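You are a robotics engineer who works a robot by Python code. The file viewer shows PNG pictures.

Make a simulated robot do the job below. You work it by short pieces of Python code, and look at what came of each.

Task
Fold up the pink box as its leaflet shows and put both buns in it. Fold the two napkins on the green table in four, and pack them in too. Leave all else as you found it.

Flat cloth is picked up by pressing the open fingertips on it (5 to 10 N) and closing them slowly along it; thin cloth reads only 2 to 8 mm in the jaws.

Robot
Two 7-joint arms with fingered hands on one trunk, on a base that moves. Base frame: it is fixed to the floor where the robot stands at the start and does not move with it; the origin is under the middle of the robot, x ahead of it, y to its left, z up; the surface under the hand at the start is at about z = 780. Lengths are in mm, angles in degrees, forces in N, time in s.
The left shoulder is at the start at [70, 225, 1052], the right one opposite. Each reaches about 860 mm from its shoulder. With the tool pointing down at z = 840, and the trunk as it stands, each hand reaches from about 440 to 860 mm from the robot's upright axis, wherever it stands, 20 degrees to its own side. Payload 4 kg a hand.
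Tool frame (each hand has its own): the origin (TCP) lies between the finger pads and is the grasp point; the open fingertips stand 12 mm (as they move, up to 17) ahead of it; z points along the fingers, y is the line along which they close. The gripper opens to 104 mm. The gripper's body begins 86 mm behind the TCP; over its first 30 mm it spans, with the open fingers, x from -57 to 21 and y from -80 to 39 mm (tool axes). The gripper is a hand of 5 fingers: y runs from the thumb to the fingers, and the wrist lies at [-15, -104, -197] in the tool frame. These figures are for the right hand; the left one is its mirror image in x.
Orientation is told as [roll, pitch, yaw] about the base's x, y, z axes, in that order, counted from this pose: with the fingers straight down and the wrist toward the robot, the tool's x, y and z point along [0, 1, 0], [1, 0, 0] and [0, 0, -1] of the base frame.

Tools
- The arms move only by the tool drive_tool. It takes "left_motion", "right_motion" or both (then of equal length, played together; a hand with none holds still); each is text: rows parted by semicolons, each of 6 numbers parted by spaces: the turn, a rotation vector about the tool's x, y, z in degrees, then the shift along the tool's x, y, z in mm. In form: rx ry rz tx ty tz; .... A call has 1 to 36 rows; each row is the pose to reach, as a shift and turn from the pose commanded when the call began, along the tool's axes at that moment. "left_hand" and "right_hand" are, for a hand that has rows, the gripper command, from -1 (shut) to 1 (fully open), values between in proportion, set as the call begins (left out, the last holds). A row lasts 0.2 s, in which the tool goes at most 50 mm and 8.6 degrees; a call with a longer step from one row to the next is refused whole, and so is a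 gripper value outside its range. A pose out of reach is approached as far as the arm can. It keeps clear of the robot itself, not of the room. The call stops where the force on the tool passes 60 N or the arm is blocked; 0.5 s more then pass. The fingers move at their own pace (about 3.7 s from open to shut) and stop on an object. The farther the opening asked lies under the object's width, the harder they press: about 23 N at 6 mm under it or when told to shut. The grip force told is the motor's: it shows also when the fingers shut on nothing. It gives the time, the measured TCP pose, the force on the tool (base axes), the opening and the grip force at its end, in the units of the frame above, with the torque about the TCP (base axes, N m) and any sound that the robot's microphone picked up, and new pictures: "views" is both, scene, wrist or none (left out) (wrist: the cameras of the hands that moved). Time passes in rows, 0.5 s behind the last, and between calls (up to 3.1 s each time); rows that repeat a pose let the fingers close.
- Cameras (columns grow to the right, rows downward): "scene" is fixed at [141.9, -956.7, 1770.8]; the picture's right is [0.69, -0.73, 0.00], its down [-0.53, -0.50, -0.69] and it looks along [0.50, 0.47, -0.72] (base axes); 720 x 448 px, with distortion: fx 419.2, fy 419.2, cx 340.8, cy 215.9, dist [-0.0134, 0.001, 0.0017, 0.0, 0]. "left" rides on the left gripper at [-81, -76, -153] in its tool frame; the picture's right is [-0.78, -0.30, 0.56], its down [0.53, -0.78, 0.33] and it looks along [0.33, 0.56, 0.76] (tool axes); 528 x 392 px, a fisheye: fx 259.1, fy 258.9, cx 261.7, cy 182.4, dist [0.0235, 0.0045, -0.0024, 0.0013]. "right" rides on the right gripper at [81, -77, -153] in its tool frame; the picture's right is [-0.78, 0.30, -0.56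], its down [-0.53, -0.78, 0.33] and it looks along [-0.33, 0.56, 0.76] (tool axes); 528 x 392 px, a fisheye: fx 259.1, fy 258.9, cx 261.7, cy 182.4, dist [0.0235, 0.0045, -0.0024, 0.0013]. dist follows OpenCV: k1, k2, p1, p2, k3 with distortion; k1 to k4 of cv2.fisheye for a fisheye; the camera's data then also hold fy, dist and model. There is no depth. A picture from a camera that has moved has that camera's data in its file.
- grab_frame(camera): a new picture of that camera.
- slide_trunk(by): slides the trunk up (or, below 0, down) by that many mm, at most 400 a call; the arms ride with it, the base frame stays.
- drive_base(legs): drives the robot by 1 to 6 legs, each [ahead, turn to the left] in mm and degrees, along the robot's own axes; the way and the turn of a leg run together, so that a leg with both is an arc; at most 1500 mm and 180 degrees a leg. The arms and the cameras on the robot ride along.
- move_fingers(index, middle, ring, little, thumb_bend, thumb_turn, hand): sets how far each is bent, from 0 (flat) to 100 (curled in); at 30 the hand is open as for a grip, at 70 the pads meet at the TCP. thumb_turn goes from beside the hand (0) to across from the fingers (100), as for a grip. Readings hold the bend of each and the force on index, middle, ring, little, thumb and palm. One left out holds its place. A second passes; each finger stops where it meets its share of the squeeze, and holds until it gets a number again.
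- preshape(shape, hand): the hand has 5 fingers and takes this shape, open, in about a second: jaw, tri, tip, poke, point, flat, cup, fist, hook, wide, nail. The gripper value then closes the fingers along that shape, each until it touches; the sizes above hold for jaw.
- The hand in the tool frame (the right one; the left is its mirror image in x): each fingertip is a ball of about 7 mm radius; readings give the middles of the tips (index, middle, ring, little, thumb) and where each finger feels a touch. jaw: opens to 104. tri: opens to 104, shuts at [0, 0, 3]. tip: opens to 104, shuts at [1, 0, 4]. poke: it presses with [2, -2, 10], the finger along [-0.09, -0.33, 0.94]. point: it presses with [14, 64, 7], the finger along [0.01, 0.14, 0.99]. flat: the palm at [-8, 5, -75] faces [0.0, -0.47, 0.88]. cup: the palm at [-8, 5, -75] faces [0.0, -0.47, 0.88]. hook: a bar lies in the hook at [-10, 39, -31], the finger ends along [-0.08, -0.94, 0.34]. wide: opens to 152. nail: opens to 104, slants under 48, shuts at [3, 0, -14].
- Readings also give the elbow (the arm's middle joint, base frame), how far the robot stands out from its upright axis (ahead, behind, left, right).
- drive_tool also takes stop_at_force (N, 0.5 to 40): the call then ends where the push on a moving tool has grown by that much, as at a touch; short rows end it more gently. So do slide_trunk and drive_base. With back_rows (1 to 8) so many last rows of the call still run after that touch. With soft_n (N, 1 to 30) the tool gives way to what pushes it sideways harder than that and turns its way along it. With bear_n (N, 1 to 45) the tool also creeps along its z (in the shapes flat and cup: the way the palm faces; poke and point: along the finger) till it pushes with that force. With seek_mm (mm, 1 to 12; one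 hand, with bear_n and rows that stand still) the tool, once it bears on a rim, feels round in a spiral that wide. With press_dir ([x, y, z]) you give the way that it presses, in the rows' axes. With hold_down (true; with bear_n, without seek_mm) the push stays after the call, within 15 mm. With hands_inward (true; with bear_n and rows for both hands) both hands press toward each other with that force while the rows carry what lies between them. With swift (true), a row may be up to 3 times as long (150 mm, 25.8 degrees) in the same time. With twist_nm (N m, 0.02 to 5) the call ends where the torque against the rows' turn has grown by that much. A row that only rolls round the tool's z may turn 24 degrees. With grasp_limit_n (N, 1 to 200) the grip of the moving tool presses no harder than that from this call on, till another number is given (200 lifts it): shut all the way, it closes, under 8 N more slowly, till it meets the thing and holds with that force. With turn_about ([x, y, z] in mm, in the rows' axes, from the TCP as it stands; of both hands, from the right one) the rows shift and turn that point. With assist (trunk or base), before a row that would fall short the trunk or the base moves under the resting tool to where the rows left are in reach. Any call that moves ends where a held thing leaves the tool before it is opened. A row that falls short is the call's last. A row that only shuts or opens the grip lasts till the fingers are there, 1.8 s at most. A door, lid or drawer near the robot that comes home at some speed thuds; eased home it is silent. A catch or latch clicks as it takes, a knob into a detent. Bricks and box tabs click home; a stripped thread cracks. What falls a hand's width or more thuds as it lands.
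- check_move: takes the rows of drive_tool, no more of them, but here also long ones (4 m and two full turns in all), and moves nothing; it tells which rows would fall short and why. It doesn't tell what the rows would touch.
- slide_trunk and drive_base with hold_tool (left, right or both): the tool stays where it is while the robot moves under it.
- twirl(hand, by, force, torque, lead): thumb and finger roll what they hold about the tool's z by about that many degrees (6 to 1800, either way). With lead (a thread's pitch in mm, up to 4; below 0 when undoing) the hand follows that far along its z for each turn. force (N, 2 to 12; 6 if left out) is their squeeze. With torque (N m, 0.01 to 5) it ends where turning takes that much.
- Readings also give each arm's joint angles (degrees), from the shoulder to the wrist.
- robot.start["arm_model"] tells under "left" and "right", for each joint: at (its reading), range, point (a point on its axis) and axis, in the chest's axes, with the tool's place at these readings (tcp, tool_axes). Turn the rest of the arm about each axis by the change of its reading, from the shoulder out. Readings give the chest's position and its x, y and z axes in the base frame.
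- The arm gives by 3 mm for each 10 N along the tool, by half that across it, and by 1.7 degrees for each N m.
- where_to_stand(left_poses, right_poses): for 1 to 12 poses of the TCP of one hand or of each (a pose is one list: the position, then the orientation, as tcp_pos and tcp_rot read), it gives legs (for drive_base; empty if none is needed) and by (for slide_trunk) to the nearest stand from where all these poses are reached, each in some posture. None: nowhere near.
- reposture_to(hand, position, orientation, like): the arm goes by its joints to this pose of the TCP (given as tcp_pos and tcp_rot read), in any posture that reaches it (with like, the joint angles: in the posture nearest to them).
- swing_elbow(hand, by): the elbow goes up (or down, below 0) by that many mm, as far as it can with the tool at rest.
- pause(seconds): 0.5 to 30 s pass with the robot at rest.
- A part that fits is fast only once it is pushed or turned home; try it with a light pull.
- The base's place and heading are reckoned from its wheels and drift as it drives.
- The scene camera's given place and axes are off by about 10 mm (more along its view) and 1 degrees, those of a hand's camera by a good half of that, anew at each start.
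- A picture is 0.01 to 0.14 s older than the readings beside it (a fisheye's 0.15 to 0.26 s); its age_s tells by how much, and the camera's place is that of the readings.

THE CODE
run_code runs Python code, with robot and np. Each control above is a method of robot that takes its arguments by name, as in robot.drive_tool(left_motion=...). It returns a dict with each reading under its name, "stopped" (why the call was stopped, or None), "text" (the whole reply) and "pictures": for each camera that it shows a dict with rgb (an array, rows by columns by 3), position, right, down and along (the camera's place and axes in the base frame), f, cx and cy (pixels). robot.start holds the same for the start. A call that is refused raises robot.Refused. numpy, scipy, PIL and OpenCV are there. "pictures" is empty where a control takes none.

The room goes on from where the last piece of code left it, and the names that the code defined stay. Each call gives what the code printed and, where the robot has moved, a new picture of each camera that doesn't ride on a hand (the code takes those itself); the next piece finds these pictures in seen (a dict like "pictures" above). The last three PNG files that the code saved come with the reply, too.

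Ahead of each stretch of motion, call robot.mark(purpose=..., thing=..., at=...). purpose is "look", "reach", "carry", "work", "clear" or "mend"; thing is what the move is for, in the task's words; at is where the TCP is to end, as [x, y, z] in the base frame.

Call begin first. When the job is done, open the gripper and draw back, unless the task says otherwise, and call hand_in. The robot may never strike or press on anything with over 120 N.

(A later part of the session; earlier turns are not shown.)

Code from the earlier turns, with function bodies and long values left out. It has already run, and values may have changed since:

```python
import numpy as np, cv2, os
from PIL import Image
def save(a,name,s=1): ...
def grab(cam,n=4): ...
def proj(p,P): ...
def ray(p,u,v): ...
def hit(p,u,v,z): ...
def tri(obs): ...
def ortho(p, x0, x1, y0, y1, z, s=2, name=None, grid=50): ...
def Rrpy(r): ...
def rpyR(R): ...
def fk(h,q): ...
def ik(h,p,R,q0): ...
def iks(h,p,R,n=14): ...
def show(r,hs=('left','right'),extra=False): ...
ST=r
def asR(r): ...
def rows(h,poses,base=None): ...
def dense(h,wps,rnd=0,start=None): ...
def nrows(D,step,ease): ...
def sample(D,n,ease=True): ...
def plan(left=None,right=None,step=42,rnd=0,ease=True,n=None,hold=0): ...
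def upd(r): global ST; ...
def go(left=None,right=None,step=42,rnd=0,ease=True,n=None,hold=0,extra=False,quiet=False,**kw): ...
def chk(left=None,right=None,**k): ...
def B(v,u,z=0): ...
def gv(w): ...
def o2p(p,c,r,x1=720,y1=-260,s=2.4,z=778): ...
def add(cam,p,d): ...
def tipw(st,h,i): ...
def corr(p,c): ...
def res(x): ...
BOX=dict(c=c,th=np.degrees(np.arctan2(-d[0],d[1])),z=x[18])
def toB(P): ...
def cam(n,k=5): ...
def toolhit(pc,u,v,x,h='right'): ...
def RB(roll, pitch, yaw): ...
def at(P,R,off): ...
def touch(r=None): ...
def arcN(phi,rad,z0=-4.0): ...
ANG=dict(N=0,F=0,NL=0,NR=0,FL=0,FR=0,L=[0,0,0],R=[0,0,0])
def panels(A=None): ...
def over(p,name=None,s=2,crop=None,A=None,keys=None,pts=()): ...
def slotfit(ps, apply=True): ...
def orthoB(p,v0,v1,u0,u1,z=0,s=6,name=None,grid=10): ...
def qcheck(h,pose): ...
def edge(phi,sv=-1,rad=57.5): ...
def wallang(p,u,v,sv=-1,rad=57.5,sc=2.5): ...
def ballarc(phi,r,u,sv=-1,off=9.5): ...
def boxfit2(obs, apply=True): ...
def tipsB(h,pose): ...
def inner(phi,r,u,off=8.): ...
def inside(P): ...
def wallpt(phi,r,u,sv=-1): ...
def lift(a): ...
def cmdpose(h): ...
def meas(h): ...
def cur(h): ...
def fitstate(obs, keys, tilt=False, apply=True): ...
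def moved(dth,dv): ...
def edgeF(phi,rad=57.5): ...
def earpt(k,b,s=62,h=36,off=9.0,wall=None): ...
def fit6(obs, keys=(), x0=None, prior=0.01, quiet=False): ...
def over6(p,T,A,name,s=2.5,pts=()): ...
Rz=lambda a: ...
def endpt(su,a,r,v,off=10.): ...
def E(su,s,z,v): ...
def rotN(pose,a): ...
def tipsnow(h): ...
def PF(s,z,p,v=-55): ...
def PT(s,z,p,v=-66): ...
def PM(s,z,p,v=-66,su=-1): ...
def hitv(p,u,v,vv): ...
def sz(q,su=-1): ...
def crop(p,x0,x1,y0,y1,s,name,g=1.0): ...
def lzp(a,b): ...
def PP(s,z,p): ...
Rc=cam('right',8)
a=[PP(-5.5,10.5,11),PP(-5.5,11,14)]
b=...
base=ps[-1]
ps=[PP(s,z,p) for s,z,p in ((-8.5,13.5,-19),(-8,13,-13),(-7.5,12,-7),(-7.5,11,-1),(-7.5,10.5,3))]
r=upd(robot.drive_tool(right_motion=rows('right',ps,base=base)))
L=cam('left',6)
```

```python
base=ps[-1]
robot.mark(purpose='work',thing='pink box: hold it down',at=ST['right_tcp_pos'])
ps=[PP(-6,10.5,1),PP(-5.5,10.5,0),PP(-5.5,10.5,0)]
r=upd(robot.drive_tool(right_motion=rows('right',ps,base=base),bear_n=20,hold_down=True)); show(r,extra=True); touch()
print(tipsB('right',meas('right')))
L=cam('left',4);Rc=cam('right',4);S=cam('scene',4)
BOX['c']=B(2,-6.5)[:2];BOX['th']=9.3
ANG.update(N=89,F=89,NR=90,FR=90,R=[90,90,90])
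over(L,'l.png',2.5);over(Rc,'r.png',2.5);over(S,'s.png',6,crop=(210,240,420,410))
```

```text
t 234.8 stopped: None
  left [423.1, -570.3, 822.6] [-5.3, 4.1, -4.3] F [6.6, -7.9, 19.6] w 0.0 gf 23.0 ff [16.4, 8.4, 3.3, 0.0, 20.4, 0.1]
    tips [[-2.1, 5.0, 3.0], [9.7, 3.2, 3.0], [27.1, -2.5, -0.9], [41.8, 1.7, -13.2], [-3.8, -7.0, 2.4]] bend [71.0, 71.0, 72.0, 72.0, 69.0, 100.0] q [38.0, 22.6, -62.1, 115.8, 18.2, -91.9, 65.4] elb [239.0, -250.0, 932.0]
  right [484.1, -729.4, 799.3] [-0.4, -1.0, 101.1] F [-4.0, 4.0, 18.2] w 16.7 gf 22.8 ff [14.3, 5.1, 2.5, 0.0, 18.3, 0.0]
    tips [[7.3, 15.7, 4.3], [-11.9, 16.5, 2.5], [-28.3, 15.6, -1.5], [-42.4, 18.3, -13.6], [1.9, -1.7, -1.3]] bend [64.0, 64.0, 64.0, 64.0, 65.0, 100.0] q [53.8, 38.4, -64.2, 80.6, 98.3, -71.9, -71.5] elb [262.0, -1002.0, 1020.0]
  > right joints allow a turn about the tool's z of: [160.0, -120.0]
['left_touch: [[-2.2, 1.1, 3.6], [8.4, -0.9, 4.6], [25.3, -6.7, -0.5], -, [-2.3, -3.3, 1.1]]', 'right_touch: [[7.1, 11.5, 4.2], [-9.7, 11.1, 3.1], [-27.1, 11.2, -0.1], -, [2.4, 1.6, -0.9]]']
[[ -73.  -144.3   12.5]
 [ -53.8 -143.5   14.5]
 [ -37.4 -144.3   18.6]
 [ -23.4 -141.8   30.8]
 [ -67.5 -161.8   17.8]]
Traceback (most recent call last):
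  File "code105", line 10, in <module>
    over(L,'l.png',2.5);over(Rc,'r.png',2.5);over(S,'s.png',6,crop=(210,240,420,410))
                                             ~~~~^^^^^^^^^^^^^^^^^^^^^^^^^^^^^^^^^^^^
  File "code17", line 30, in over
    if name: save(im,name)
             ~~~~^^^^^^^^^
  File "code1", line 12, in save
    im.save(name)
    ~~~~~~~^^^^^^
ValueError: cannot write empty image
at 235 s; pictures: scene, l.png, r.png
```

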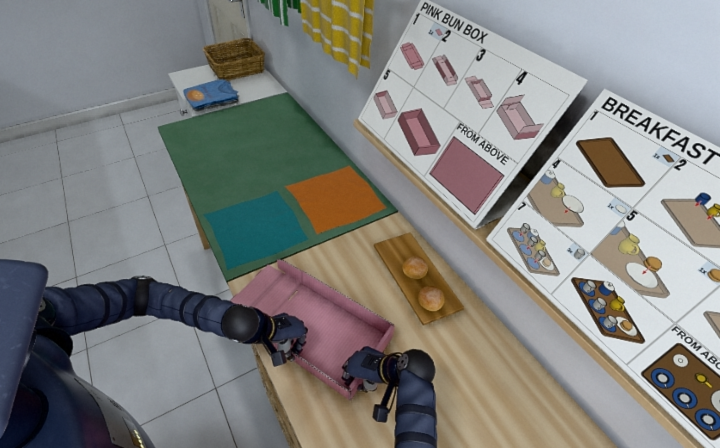

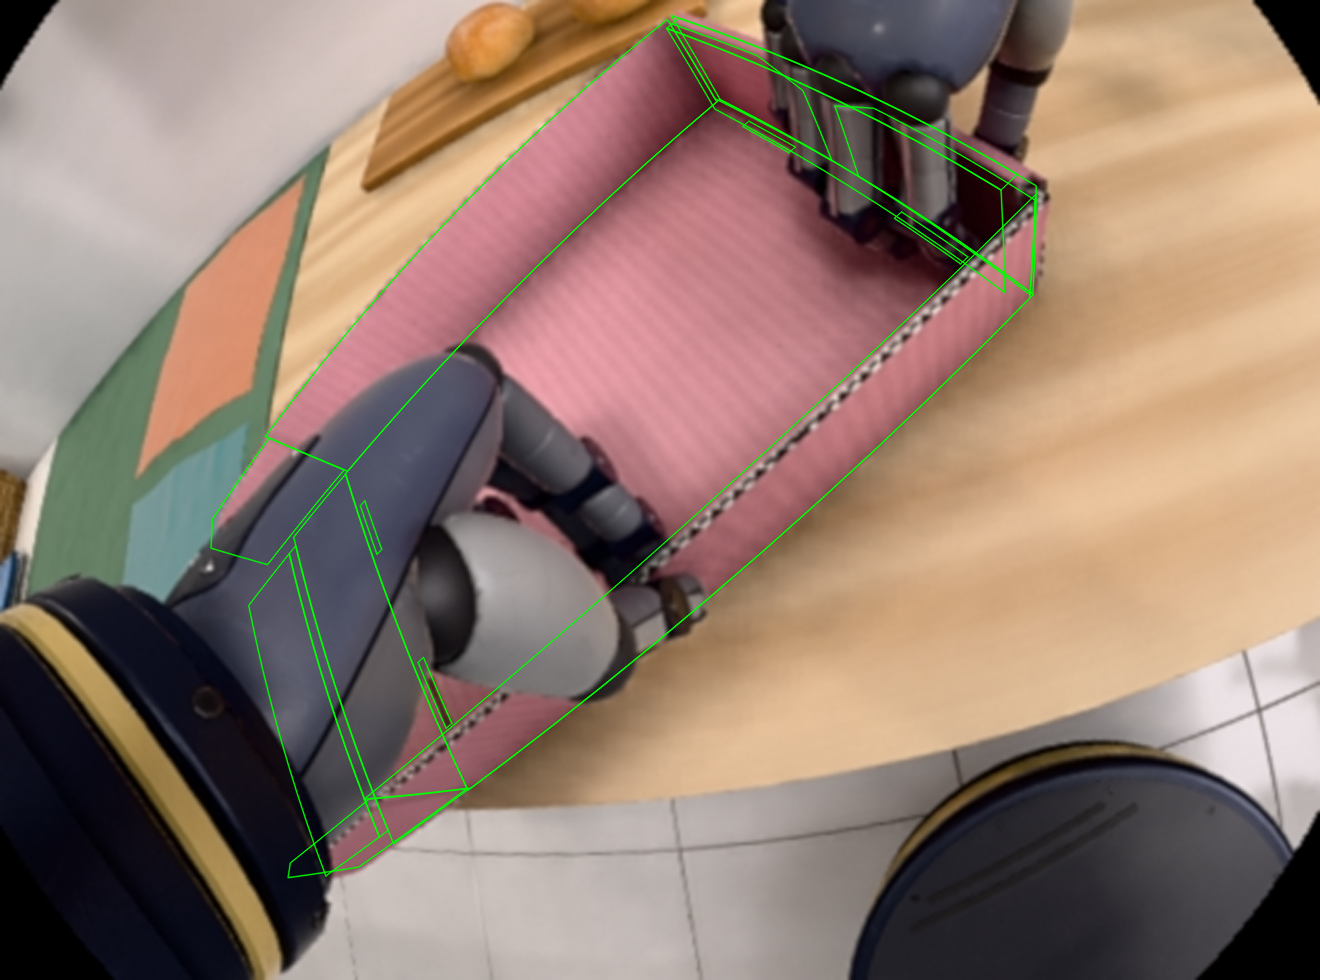

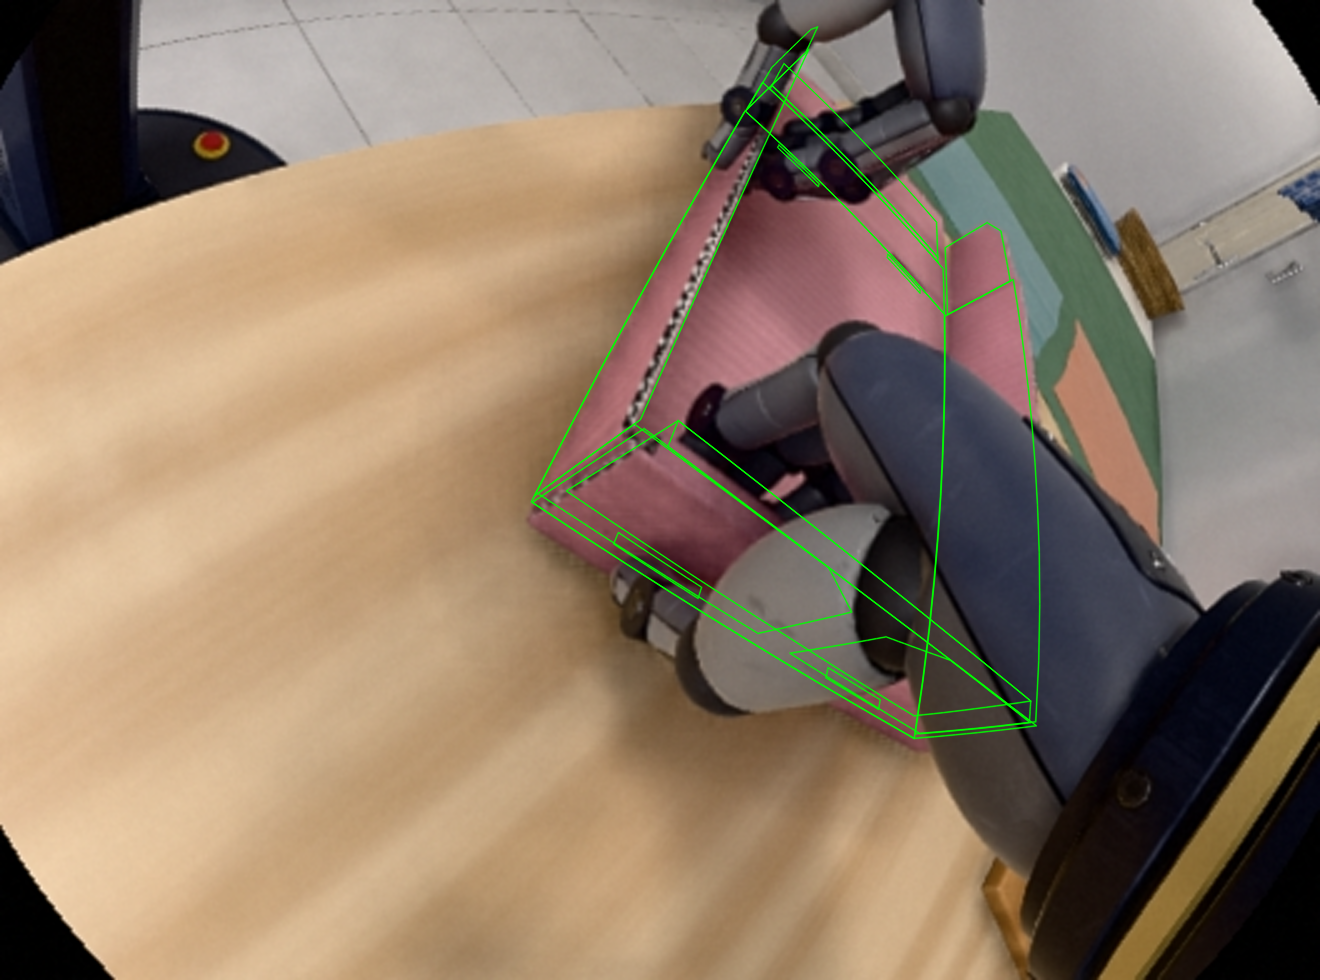

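```python
BOX['c']=B(0,-1.3)[:2]
LT=np.array([0,-32.8,2.9]); LF=np.array([10.2,32.3,3.6])
Re=RB(0,-30,-90)
pl,Rl=meas('left'); pc,Rcmd=cur('left'); print(pc-pl)
w=[(pl+np.array([0,0,55]),Rl),at(B(30,150,105),RB(0,-20,-55),LT),at(B(116,206,88),Re,LT)]
for x in w: qcheck('left',x)
D=dense('left',w,10,start=(pl,Rl)); n=nrows(D,45,True); ps_l=[(pc+(pl-pc)*.6,Rl),(pl,Rl),(pl,Rl)]+sample(D,n)
m=dict(left_motion=rows('left',ps_l)); print(len(ps_l),robot.check_move(**m)['text'])
robot.mark(purpose='reach',thing='pink box: far left ear',at=[float(x) for x in w[-1][0]])
r=upd(robot.drive_tool(**m,left_hand=gv(50))); show(r,extra=True)
L=cam('left',3);Rc=cam('right',2)
over(L,'l.png',2.5);over(Rc,'r.png',2.5)
```

```text
[ -1.78350126   4.55825434 -10.31494135]
[  43.   21.  -59.  120.   23. -100.   65.] 0.0 [ 258. -259.  950.]
[ 36.  45. -39. 103.  67. -47. -11.] 0.0 [ 192. -135.  988.]
[ 50.  21.  -5.  45.  84. -94. -84.] 0.1 [ 288. -247.  991.]
18 every row is in reach
left fingertips at the last pose, as now bent (base frame): [[606.0, -379.0, 892.0], [617.0, -375.0, 891.0], [633.0, -366.0, 892.0], [648.0, -361.0, 905.0], [602.0, -368.0, 887.0]]
t 239.7 stopped: None
  left [607.1, -373.1, 891.7] [0.3, -29.2, -80.9] F [0.3, -2.9, 0.7] w 50.3 gf 0.0 ff [0.1, 0.0, 0.1, 0.0, 0.1, 0.0]
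    tips [[-6.0, 31.7, 3.4], [10.9, 32.2, 3.9], [26.8, 33.2, 0.1], [42.4, 33.4, -11.9], [-0.7, -33.5, 3.1]] bend [51.0, 51.0, 51.0, 51.0, 50.0, 100.0] q [56.7, 33.8, -43.4, 47.3, 118.6, -78.8, -86.2] elb [283.0, -189.0, 1029.0]
  right [484.5, -729.2, 798.9] [-0.4, -1.0, 101.1] F [-4.3, 2.1, 19.8] w 16.7 gf 23.0 ff [13.9, 5.2, 2.1, 0.0, 19.2, 0.0]
    tips [[7.3, 15.7, 4.3], [-11.9, 16.5, 2.5], [-28.3, 15.6, -1.5], [-42.4, 18.3, -13.6], [2.3, -2.8, -0.4]] bend [64.0, 64.0, 64.0, 64.0, 65.0, 100.0] q [53.7, 38.5, -64.1, 80.6, 98.3, -71.9, -71.7] elb [262.0, -1002.0, 1019.0]
  > left joints allow a turn about the tool's z of: [20.0, -60.0]
at 240 s; pictures: scene, l.png, r.png
```

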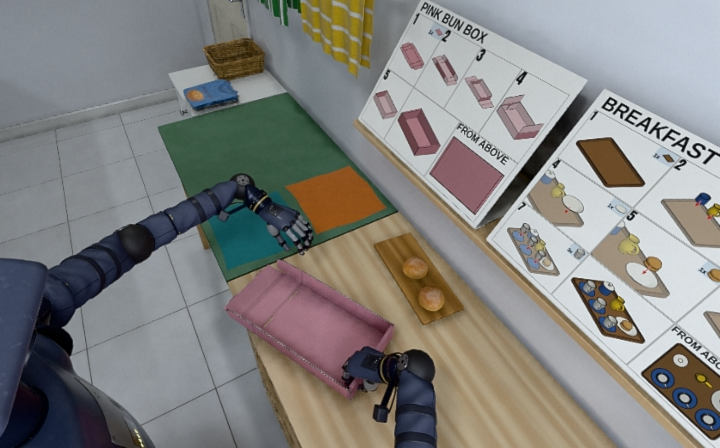

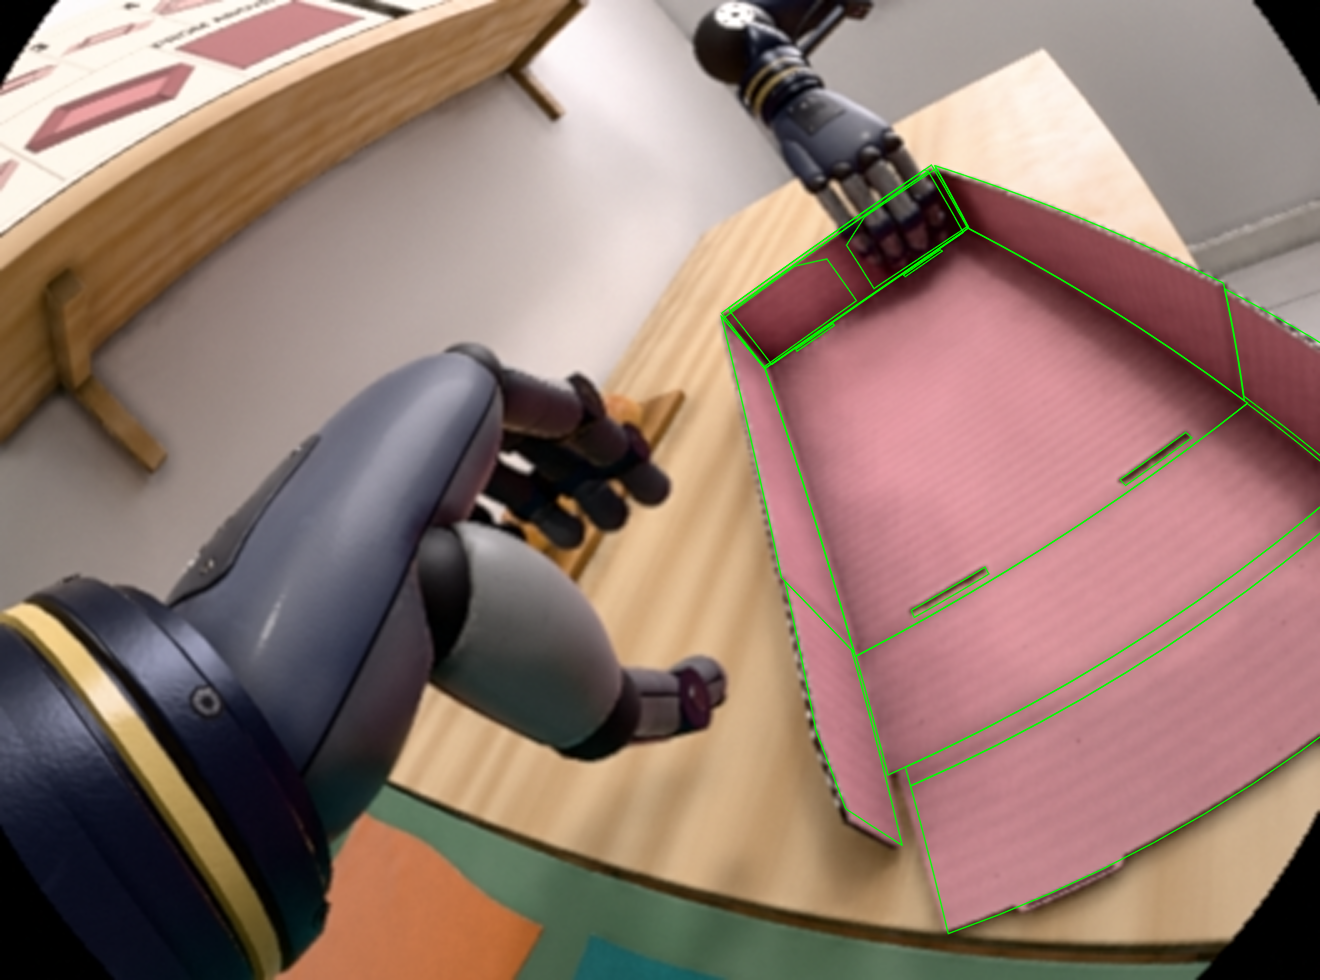

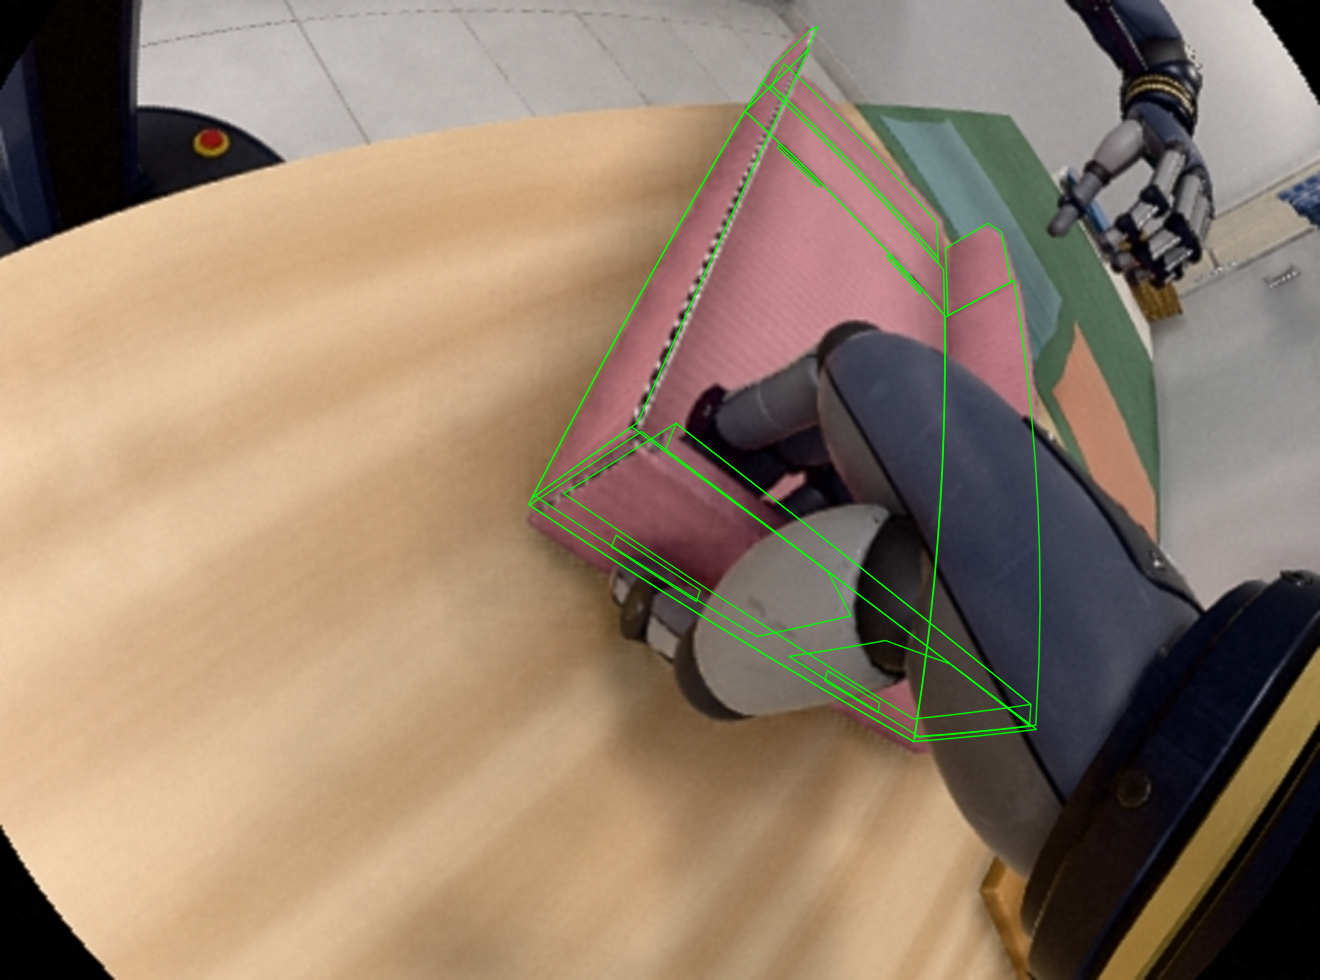

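```python
ANG.update(N=89.5,F=89)
wF=[at(B(115,206,55),Re,LT)]+[at(earpt('FL',b,60,42,10.5),Re,LT) for b in range(-2,137,6)]
m=plan(left=wF,step=24,rnd=2); print(m['left_motion'].count(';')+1,robot.check_move(**m)['text'])
robot.mark(purpose='work',thing='pink box: far left ear in',at=[float(x) for x in wF[-1][0]])
r=upd(robot.drive_tool(**m)); show(r,extra=False); touch()
L=cam('left',2);Rc=cam('right',2)
ANG['FL']=136
over(L,'l.png',2.5);over(Rc,'r.png',2.5)
```

```text
11 every row is in reach
left fingertips at the last pose, as now bent (base frame): [[557.0, -507.0, 858.0], [573.0, -504.0, 858.0], [589.0, -501.0, 862.0], [604.0, -493.0, 873.0], [553.0, -450.0, 826.0]]
t 242.3 stopped: None
  left [557.9, -477.5, 844.6] [0.0, -30.3, -80.8] F [0.3, -1.1, 1.7] w 50.3 gf 0.1 ff [0.0, 0.0, 0.0, 0.0, 0.4, 0.0]
  right [484.6, -729.2, 798.9] [-0.4, -1.0, 101.1] F [-3.8, 1.8, 19.9] w 16.7 gf 22.4 ff [13.8, 5.1, 2.2, 0.1, 19.3, 0.0]
  > left joints allow a turn about the tool's z of: [100.0, -40.0]
['left_touch: [-, -, -, -, [4.1, -28.2, 6.4]]', 'right_touch: [[7.2, 11.6, 3.7], [-10.5, 10.7, 3.1], [-27.4, 10.7, -1.8], -, [1.8, 2.5, -1.1]]']
at 242 s; pictures: scene, l.png, r.png
```

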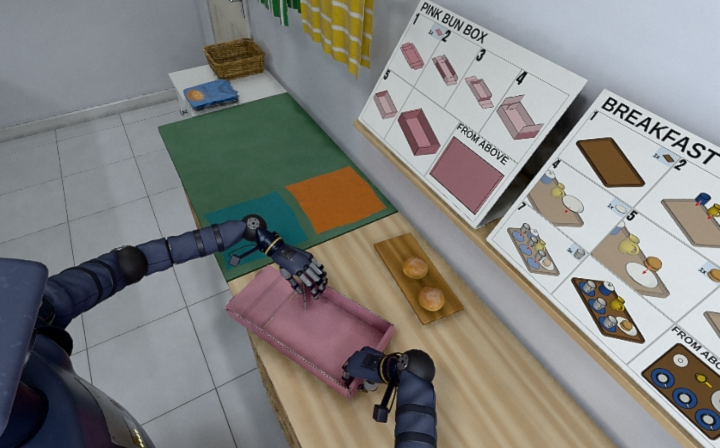

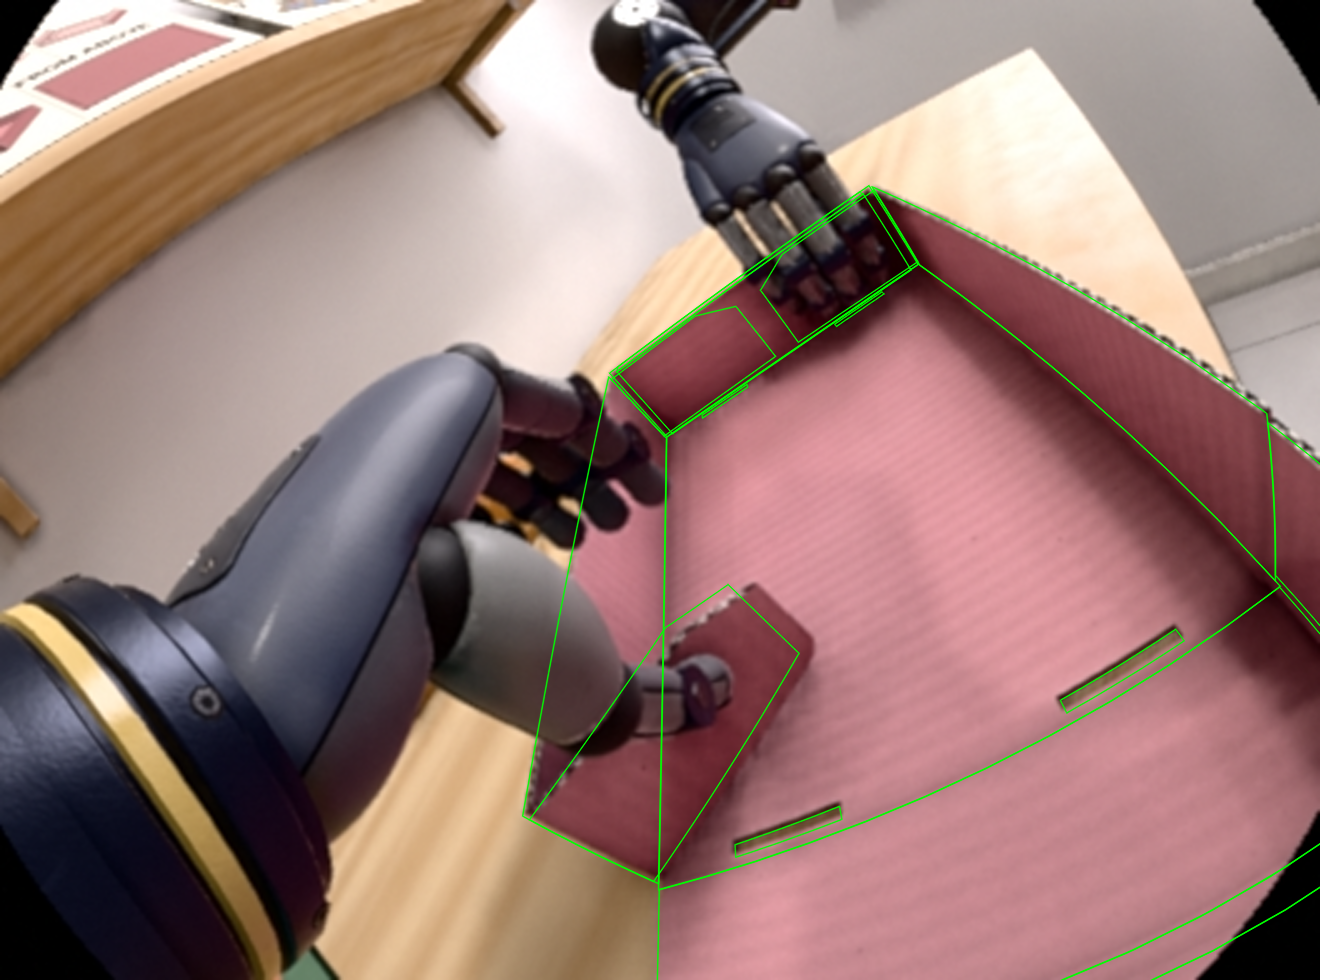

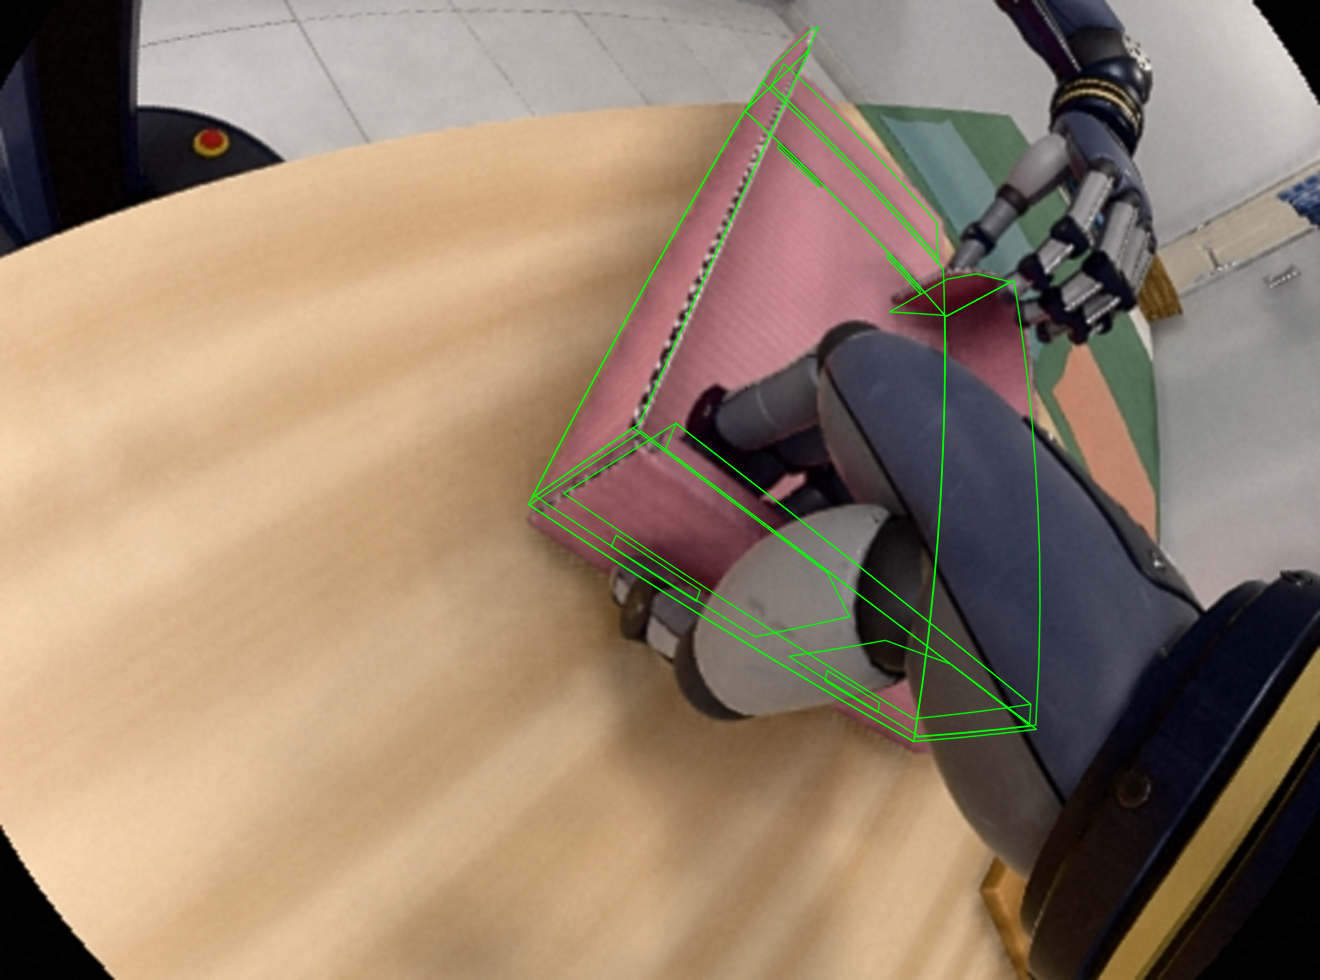

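```python
wN0=[at(B(22,150,62),Re,LT),at(B(-60,192,80),Re,LT),at(B(-117,206,80),Re,LT),at(B(-116,206,50),Re,LT)]
wN=[at(earpt('NL',b,60,42,10.5),Re,LT) for b in range(-2,139,7)]
D0=dense('left',wN0,6); p0=sample(D0,nrows(D0,42,True)); D1=dense('left',wN,2,start=p0[-1]); p1=sample(D1,nrows(D1,24,True))
m=dict(left_motion=rows('left',p0+p1)); print(len(p0),len(p1),robot.check_move(**m)['text'])
robot.mark(purpose='work',thing='pink box: near left ear in',at=[float(x) for x in wN[-1][0]])
r=upd(robot.drive_tool(**m)); show(r,extra=True); touch()
L=cam('left',2);Rc=cam('right',2)
ANG['FL']=70;ANG['NL']=132
over(L,'l.png',2.5);over(Rc,'r.png',2.5)
```

```text
7 9 every row is in reach
left fingertips at the last pose, as now bent (base frame): [[458.0, -525.0, 857.0], [474.0, -522.0, 857.0], [490.0, -519.0, 861.0], [505.0, -511.0, 872.0], [453.0, -468.0, 826.0]]
t 246.5 stopped: None
  left [459.1, -495.0, 844.0] [0.4, -29.8, -80.8] F [1.3, -0.5, -0.2] w 49.6 gf 0.1 ff [0.0, 0.0, 0.0, 0.1, 0.6, 0.1]
    tips [[-6.0, 31.7, 3.4], [10.9, 32.2, 3.9], [26.8, 33.2, 0.1], [42.4, 33.4, -11.9], [0.2, -32.1, 2.1]] bend [51.0, 51.0, 51.0, 51.0, 51.0, 100.0] q [33.3, 45.1, -47.6, 95.8, 112.3, -48.7, -68.6] elb [185.0, -137.0, 977.0]
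  right [485.0, -729.5, 798.8] [-0.4, -1.0, 101.0] F [-3.7, 1.5, 19.1] w 16.7 gf 22.9 ff [14.1, 4.8, 1.6, 0.1, 19.5, 0.0]
    tips [[7.3, 15.7, 4.3], [-11.9, 16.5, 2.5], [-28.3, 15.6, -1.5], [-42.4, 18.3, -13.6], [2.3, -2.8, -0.4]] bend [64.0, 64.0, 65.0, 64.0, 65.0, 100.0] q [53.6, 38.5, -64.1, 80.5, 98.3, -71.8, -71.7] elb [262.0, -1002.0, 1020.0]
  > left joints allow a turn about the tool's z of: [140.0, -30.0]
['left_touch: [-, -, -, -, [-4.7, -28.0, 5.3]]', 'right_touch: [[7.0, 12.0, 3.8], [-10.7, 10.9, 2.6], [-27.4, 10.3, -1.5], -, [2.4, 2.3, -1.4]]']
at 247 s; pictures: scene, l.png, r.png
```

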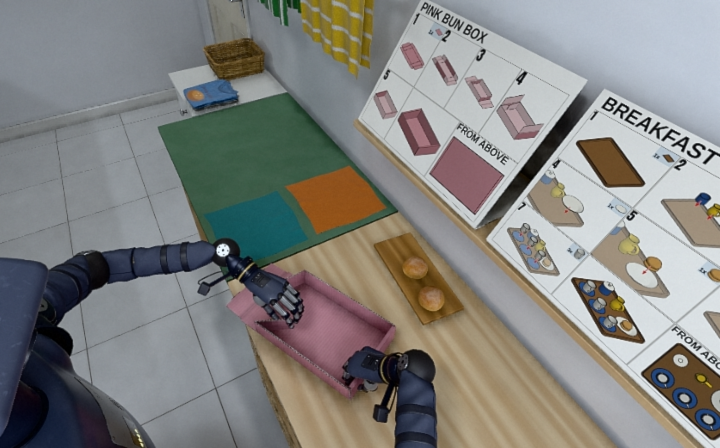

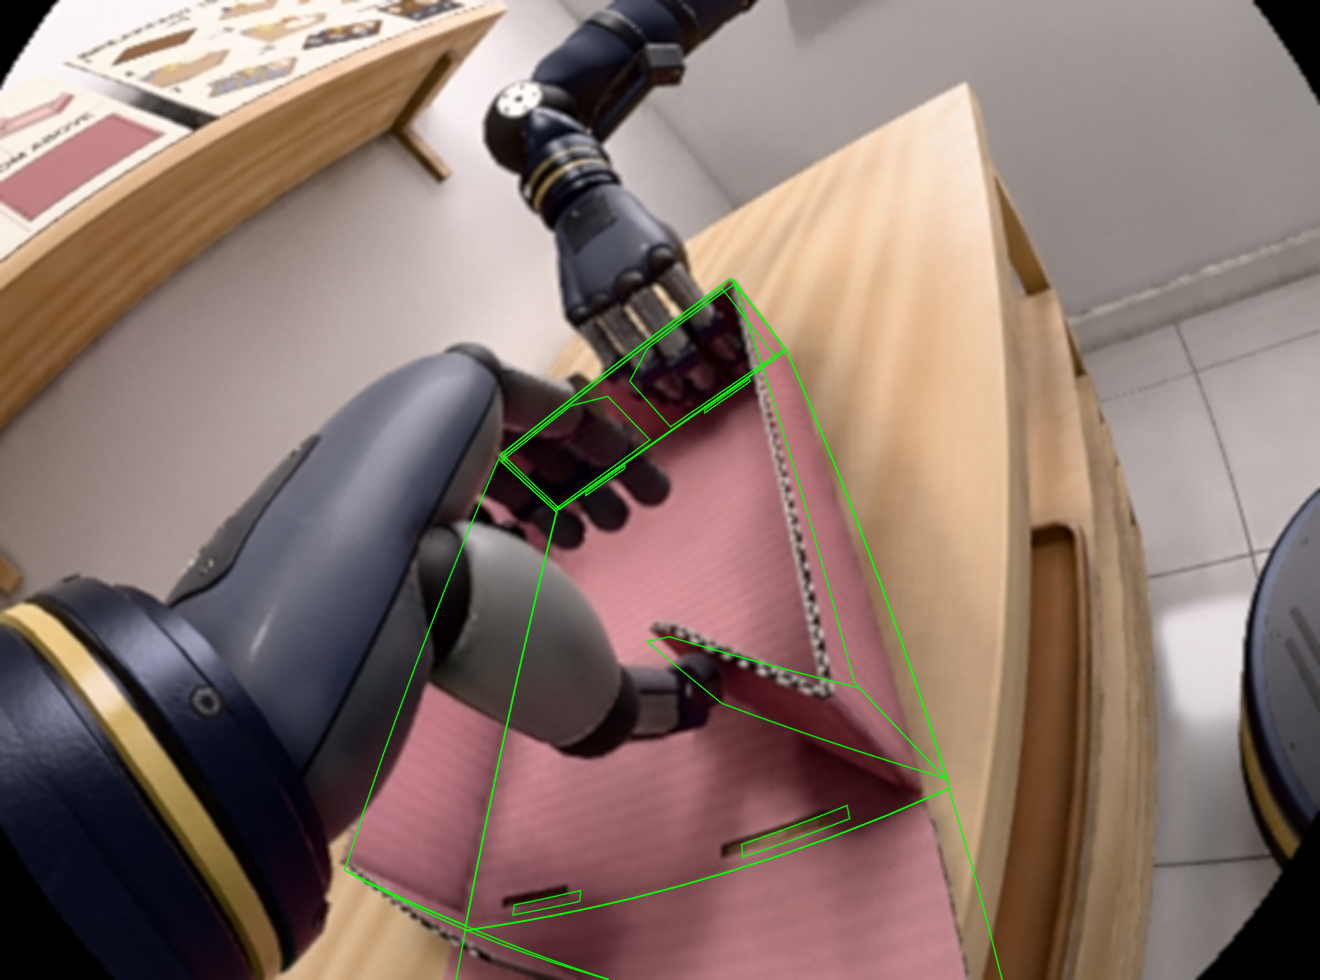

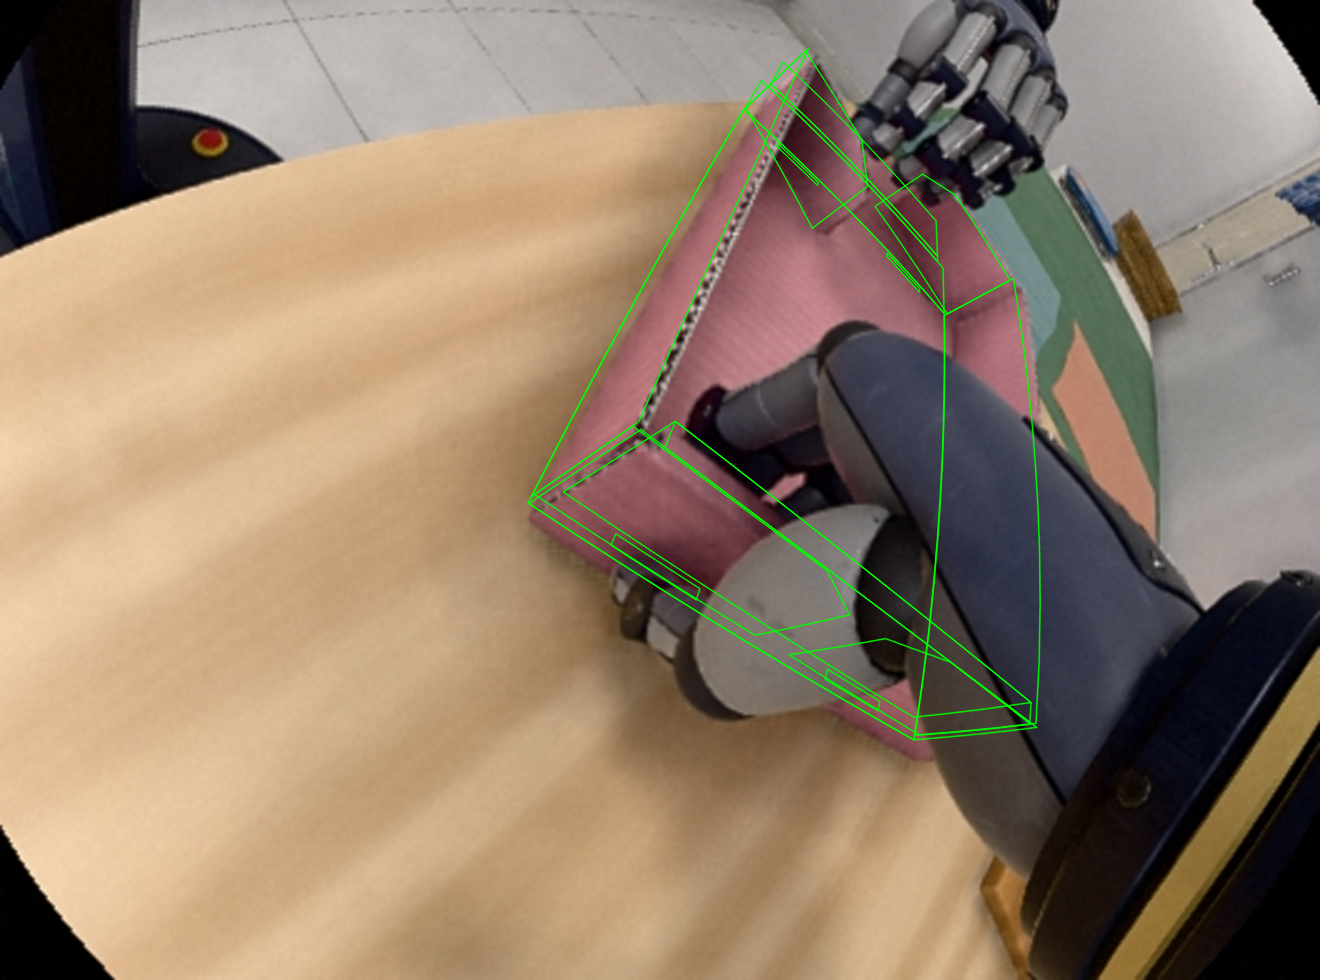

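```python
fitstate([(L,535,897,None,(51.3,141.85,0)),(L,826,692,'N',1),(L,921,792,'N',0),(L,345,865,'F',1),(L,731,281,'N',2),(L,501,457,'F',2)],[])
Rw=RB(0,-40,-88)
w=[at(B(-42,150,58),Re,LT),at(B(-58,215,72),RB(0,-34,-90),LT),at(B(-82,292,22),Rw,LT)]
chk(left=w,rnd=8)
robot.mark(purpose='reach',thing='pink box: left end flap',at=[float(x) for x in w[-1][0]])
r=go(left=w,rnd=8,step=40,extra=True)
L=cam('left',4);Rc=cam('right',2);S=cam('scene',4)
ANG['FL']=70;ANG['NL']=72
over(L,'l.png',2.5);over(S,'s.png',6,crop=(210,420,240,410))
```

```text
[ 526.2 -568.9    8.2] {} [-0.4  0.3 -0.2  0.7  1.4 -1.2 -2.4 -1.1 -0.  -0.3 -1.  -0.3]
every row is in reach
left fingertips at the last pose, as now bent (base frame): [[405.0, -342.0, 847.0], [422.0, -339.0, 847.0], [438.0, -334.0, 850.0], [452.0, -325.0, 860.0], [402.0, -292.0, 806.0]]
t 248.4 stopped: None
  left [406.5, -314.4, 829.3] [-0.1, -40.0, -79.5] F [-0.3, -2.6, 0.2] w 50.7 gf 0.1 ff [0.0, 0.0, 0.0, 0.1, 0.0, 0.0]
    tips [[-6.0, 31.7, 3.4], [10.9, 32.2, 3.9], [26.8, 33.2, 0.1], [42.4, 33.4, -11.9], [-0.4, -33.9, 2.0]] bend [51.0, 51.0, 51.0, 51.0, 50.0, 100.0] q [11.5, 60.3, -28.4, 84.6, 143.4, -67.9, -101.9] elb [91.0, -79.0, 1007.0]
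  > left joints allow a turn about the tool's z of: [110.0, -70.0]
at 248 s; pictures: scene, l.png, s.png
```

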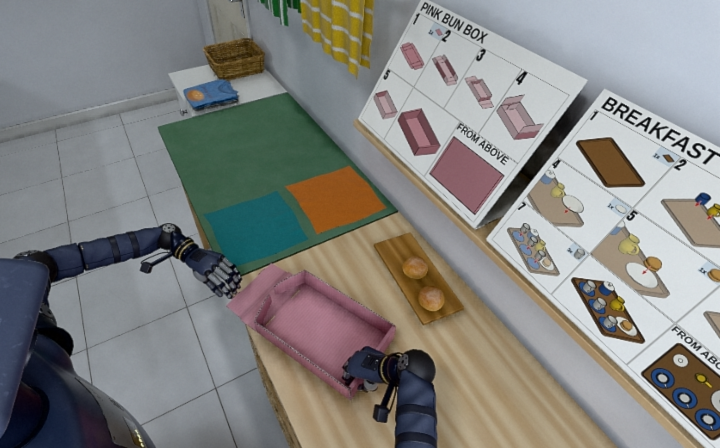

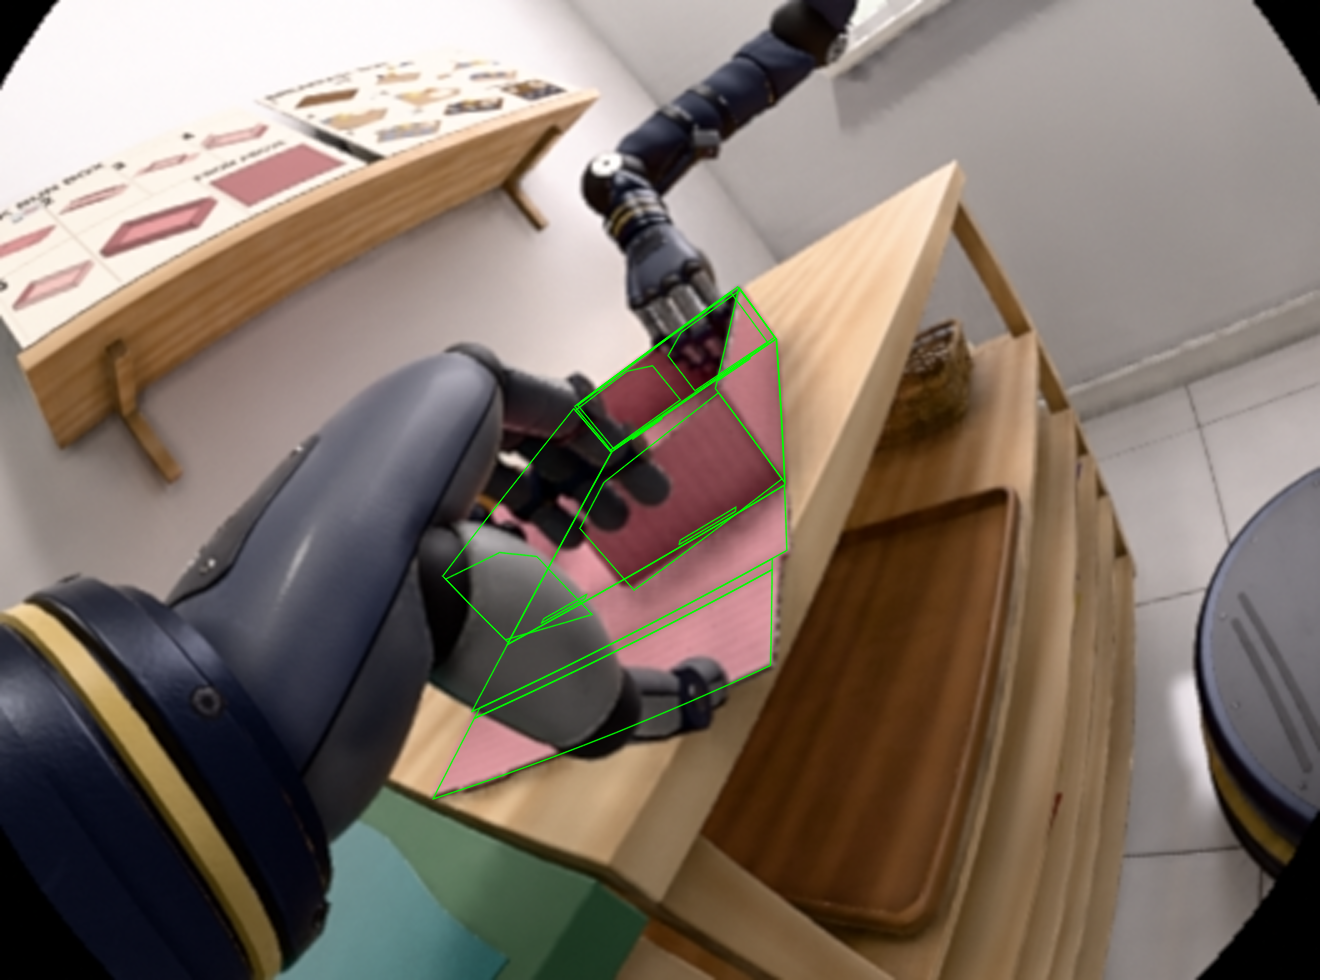

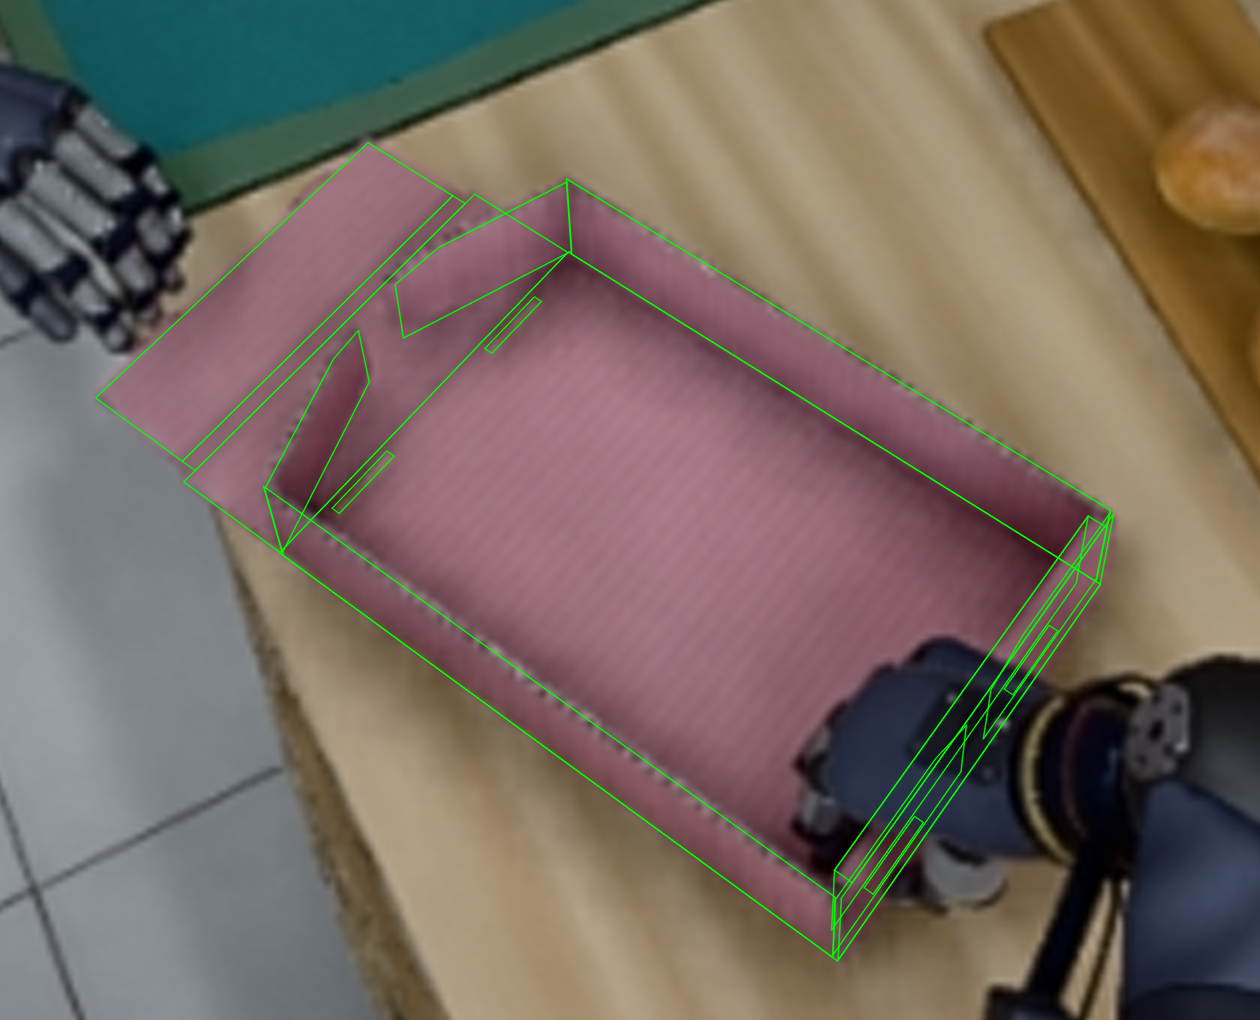

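```python
pr,Rr=meas('right'); pc,Rcmd=cur('right'); print(pc-pr)
Rh=RB(0,0,90)
w=[(pr+np.array([0,0,66]),Rr),(B(-25,60,88),Rh),(B(-18,132,80),Rh),(B(-18,132,62),Rh)]
D=dense('right',w,10,start=(pr,Rr)); ps_r=[(pc+(pr-pc)*.6,Rr),(pr,Rr),(pr,Rr)]+sample(D,nrows(D,42,True))
m=dict(right_motion=rows('right',ps_r)); print(len(ps_r),robot.check_move(**m)['text'])
robot.mark(purpose='reach',thing='pink box: left ears',at=[float(x) for x in B(-18,132,13)])
r=upd(robot.drive_tool(**m,right_hand=1)); show(r,extra=True)
print(tipsB('right',meas('right')))
L=cam('left',2);Rc=cam('right',3)
over(L,'l.png',2.5);over(Rc,'r.png',2.5)
```

```text
[ -1.736045    -3.14739837 -11.66736339]
14 every row is in reach
right fingertips at the last pose, as now bent (base frame): [[479.0, -426.0, 842.0], [497.0, -424.0, 843.0], [513.0, -421.0, 847.0], [527.0, -417.0, 860.0], [487.0, -444.0, 847.0]]
t 252.3 stopped: None
  left [408.4, -314.9, 828.4] [-0.3, -39.9, -79.4] F [-0.6, -0.9, -0.3] w 50.7 gf 0.1 ff [0.0, 0.0, 0.1, 0.0, 0.1, 0.0]
    tips [[-6.0, 31.7, 3.4], [10.9, 32.2, 3.9], [26.8, 33.2, 0.1], [42.4, 33.4, -11.9], [-0.4, -33.9, 2.0]] bend [51.0, 51.0, 51.0, 51.0, 50.0, 100.0] q [11.6, 60.2, -28.5, 84.5, 143.2, -67.9, -101.8] elb [92.0, -79.0, 1007.0]
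  right [488.7, -441.7, 845.5] [-0.9, -0.1, 98.5] F [-0.4, 0.2, -0.5] w 101.3 gf 0.1 ff [0.0, 0.0, 0.0, 0.0, 0.0, 0.0]
    tips [[5.3, 57.7, 2.2], [-10.5, 58.1, 4.3], [-27.7, 59.3, -0.5], [-42.8, 56.7, -18.4], [0.2, -60.4, 1.8]] bend [32.0, 30.0, 30.0, 31.0, 30.0, 97.0] q [64.2, 1.3, -72.0, 65.1, 84.0, -65.1, -45.0] elb [340.0, -800.0, 1034.0]
  > right joints allow a turn about the tool's z of: [130.0, -40.0]
[[-24.4 188.9  60.6]
 [ -8.6 189.4  58.8]
 [  8.6 190.6  63.8]
 [ 23.4 188.1  82. ]
 [-18.8  70.8  60.9]]
at 252 s; pictures: scene, l.png, r.png
```

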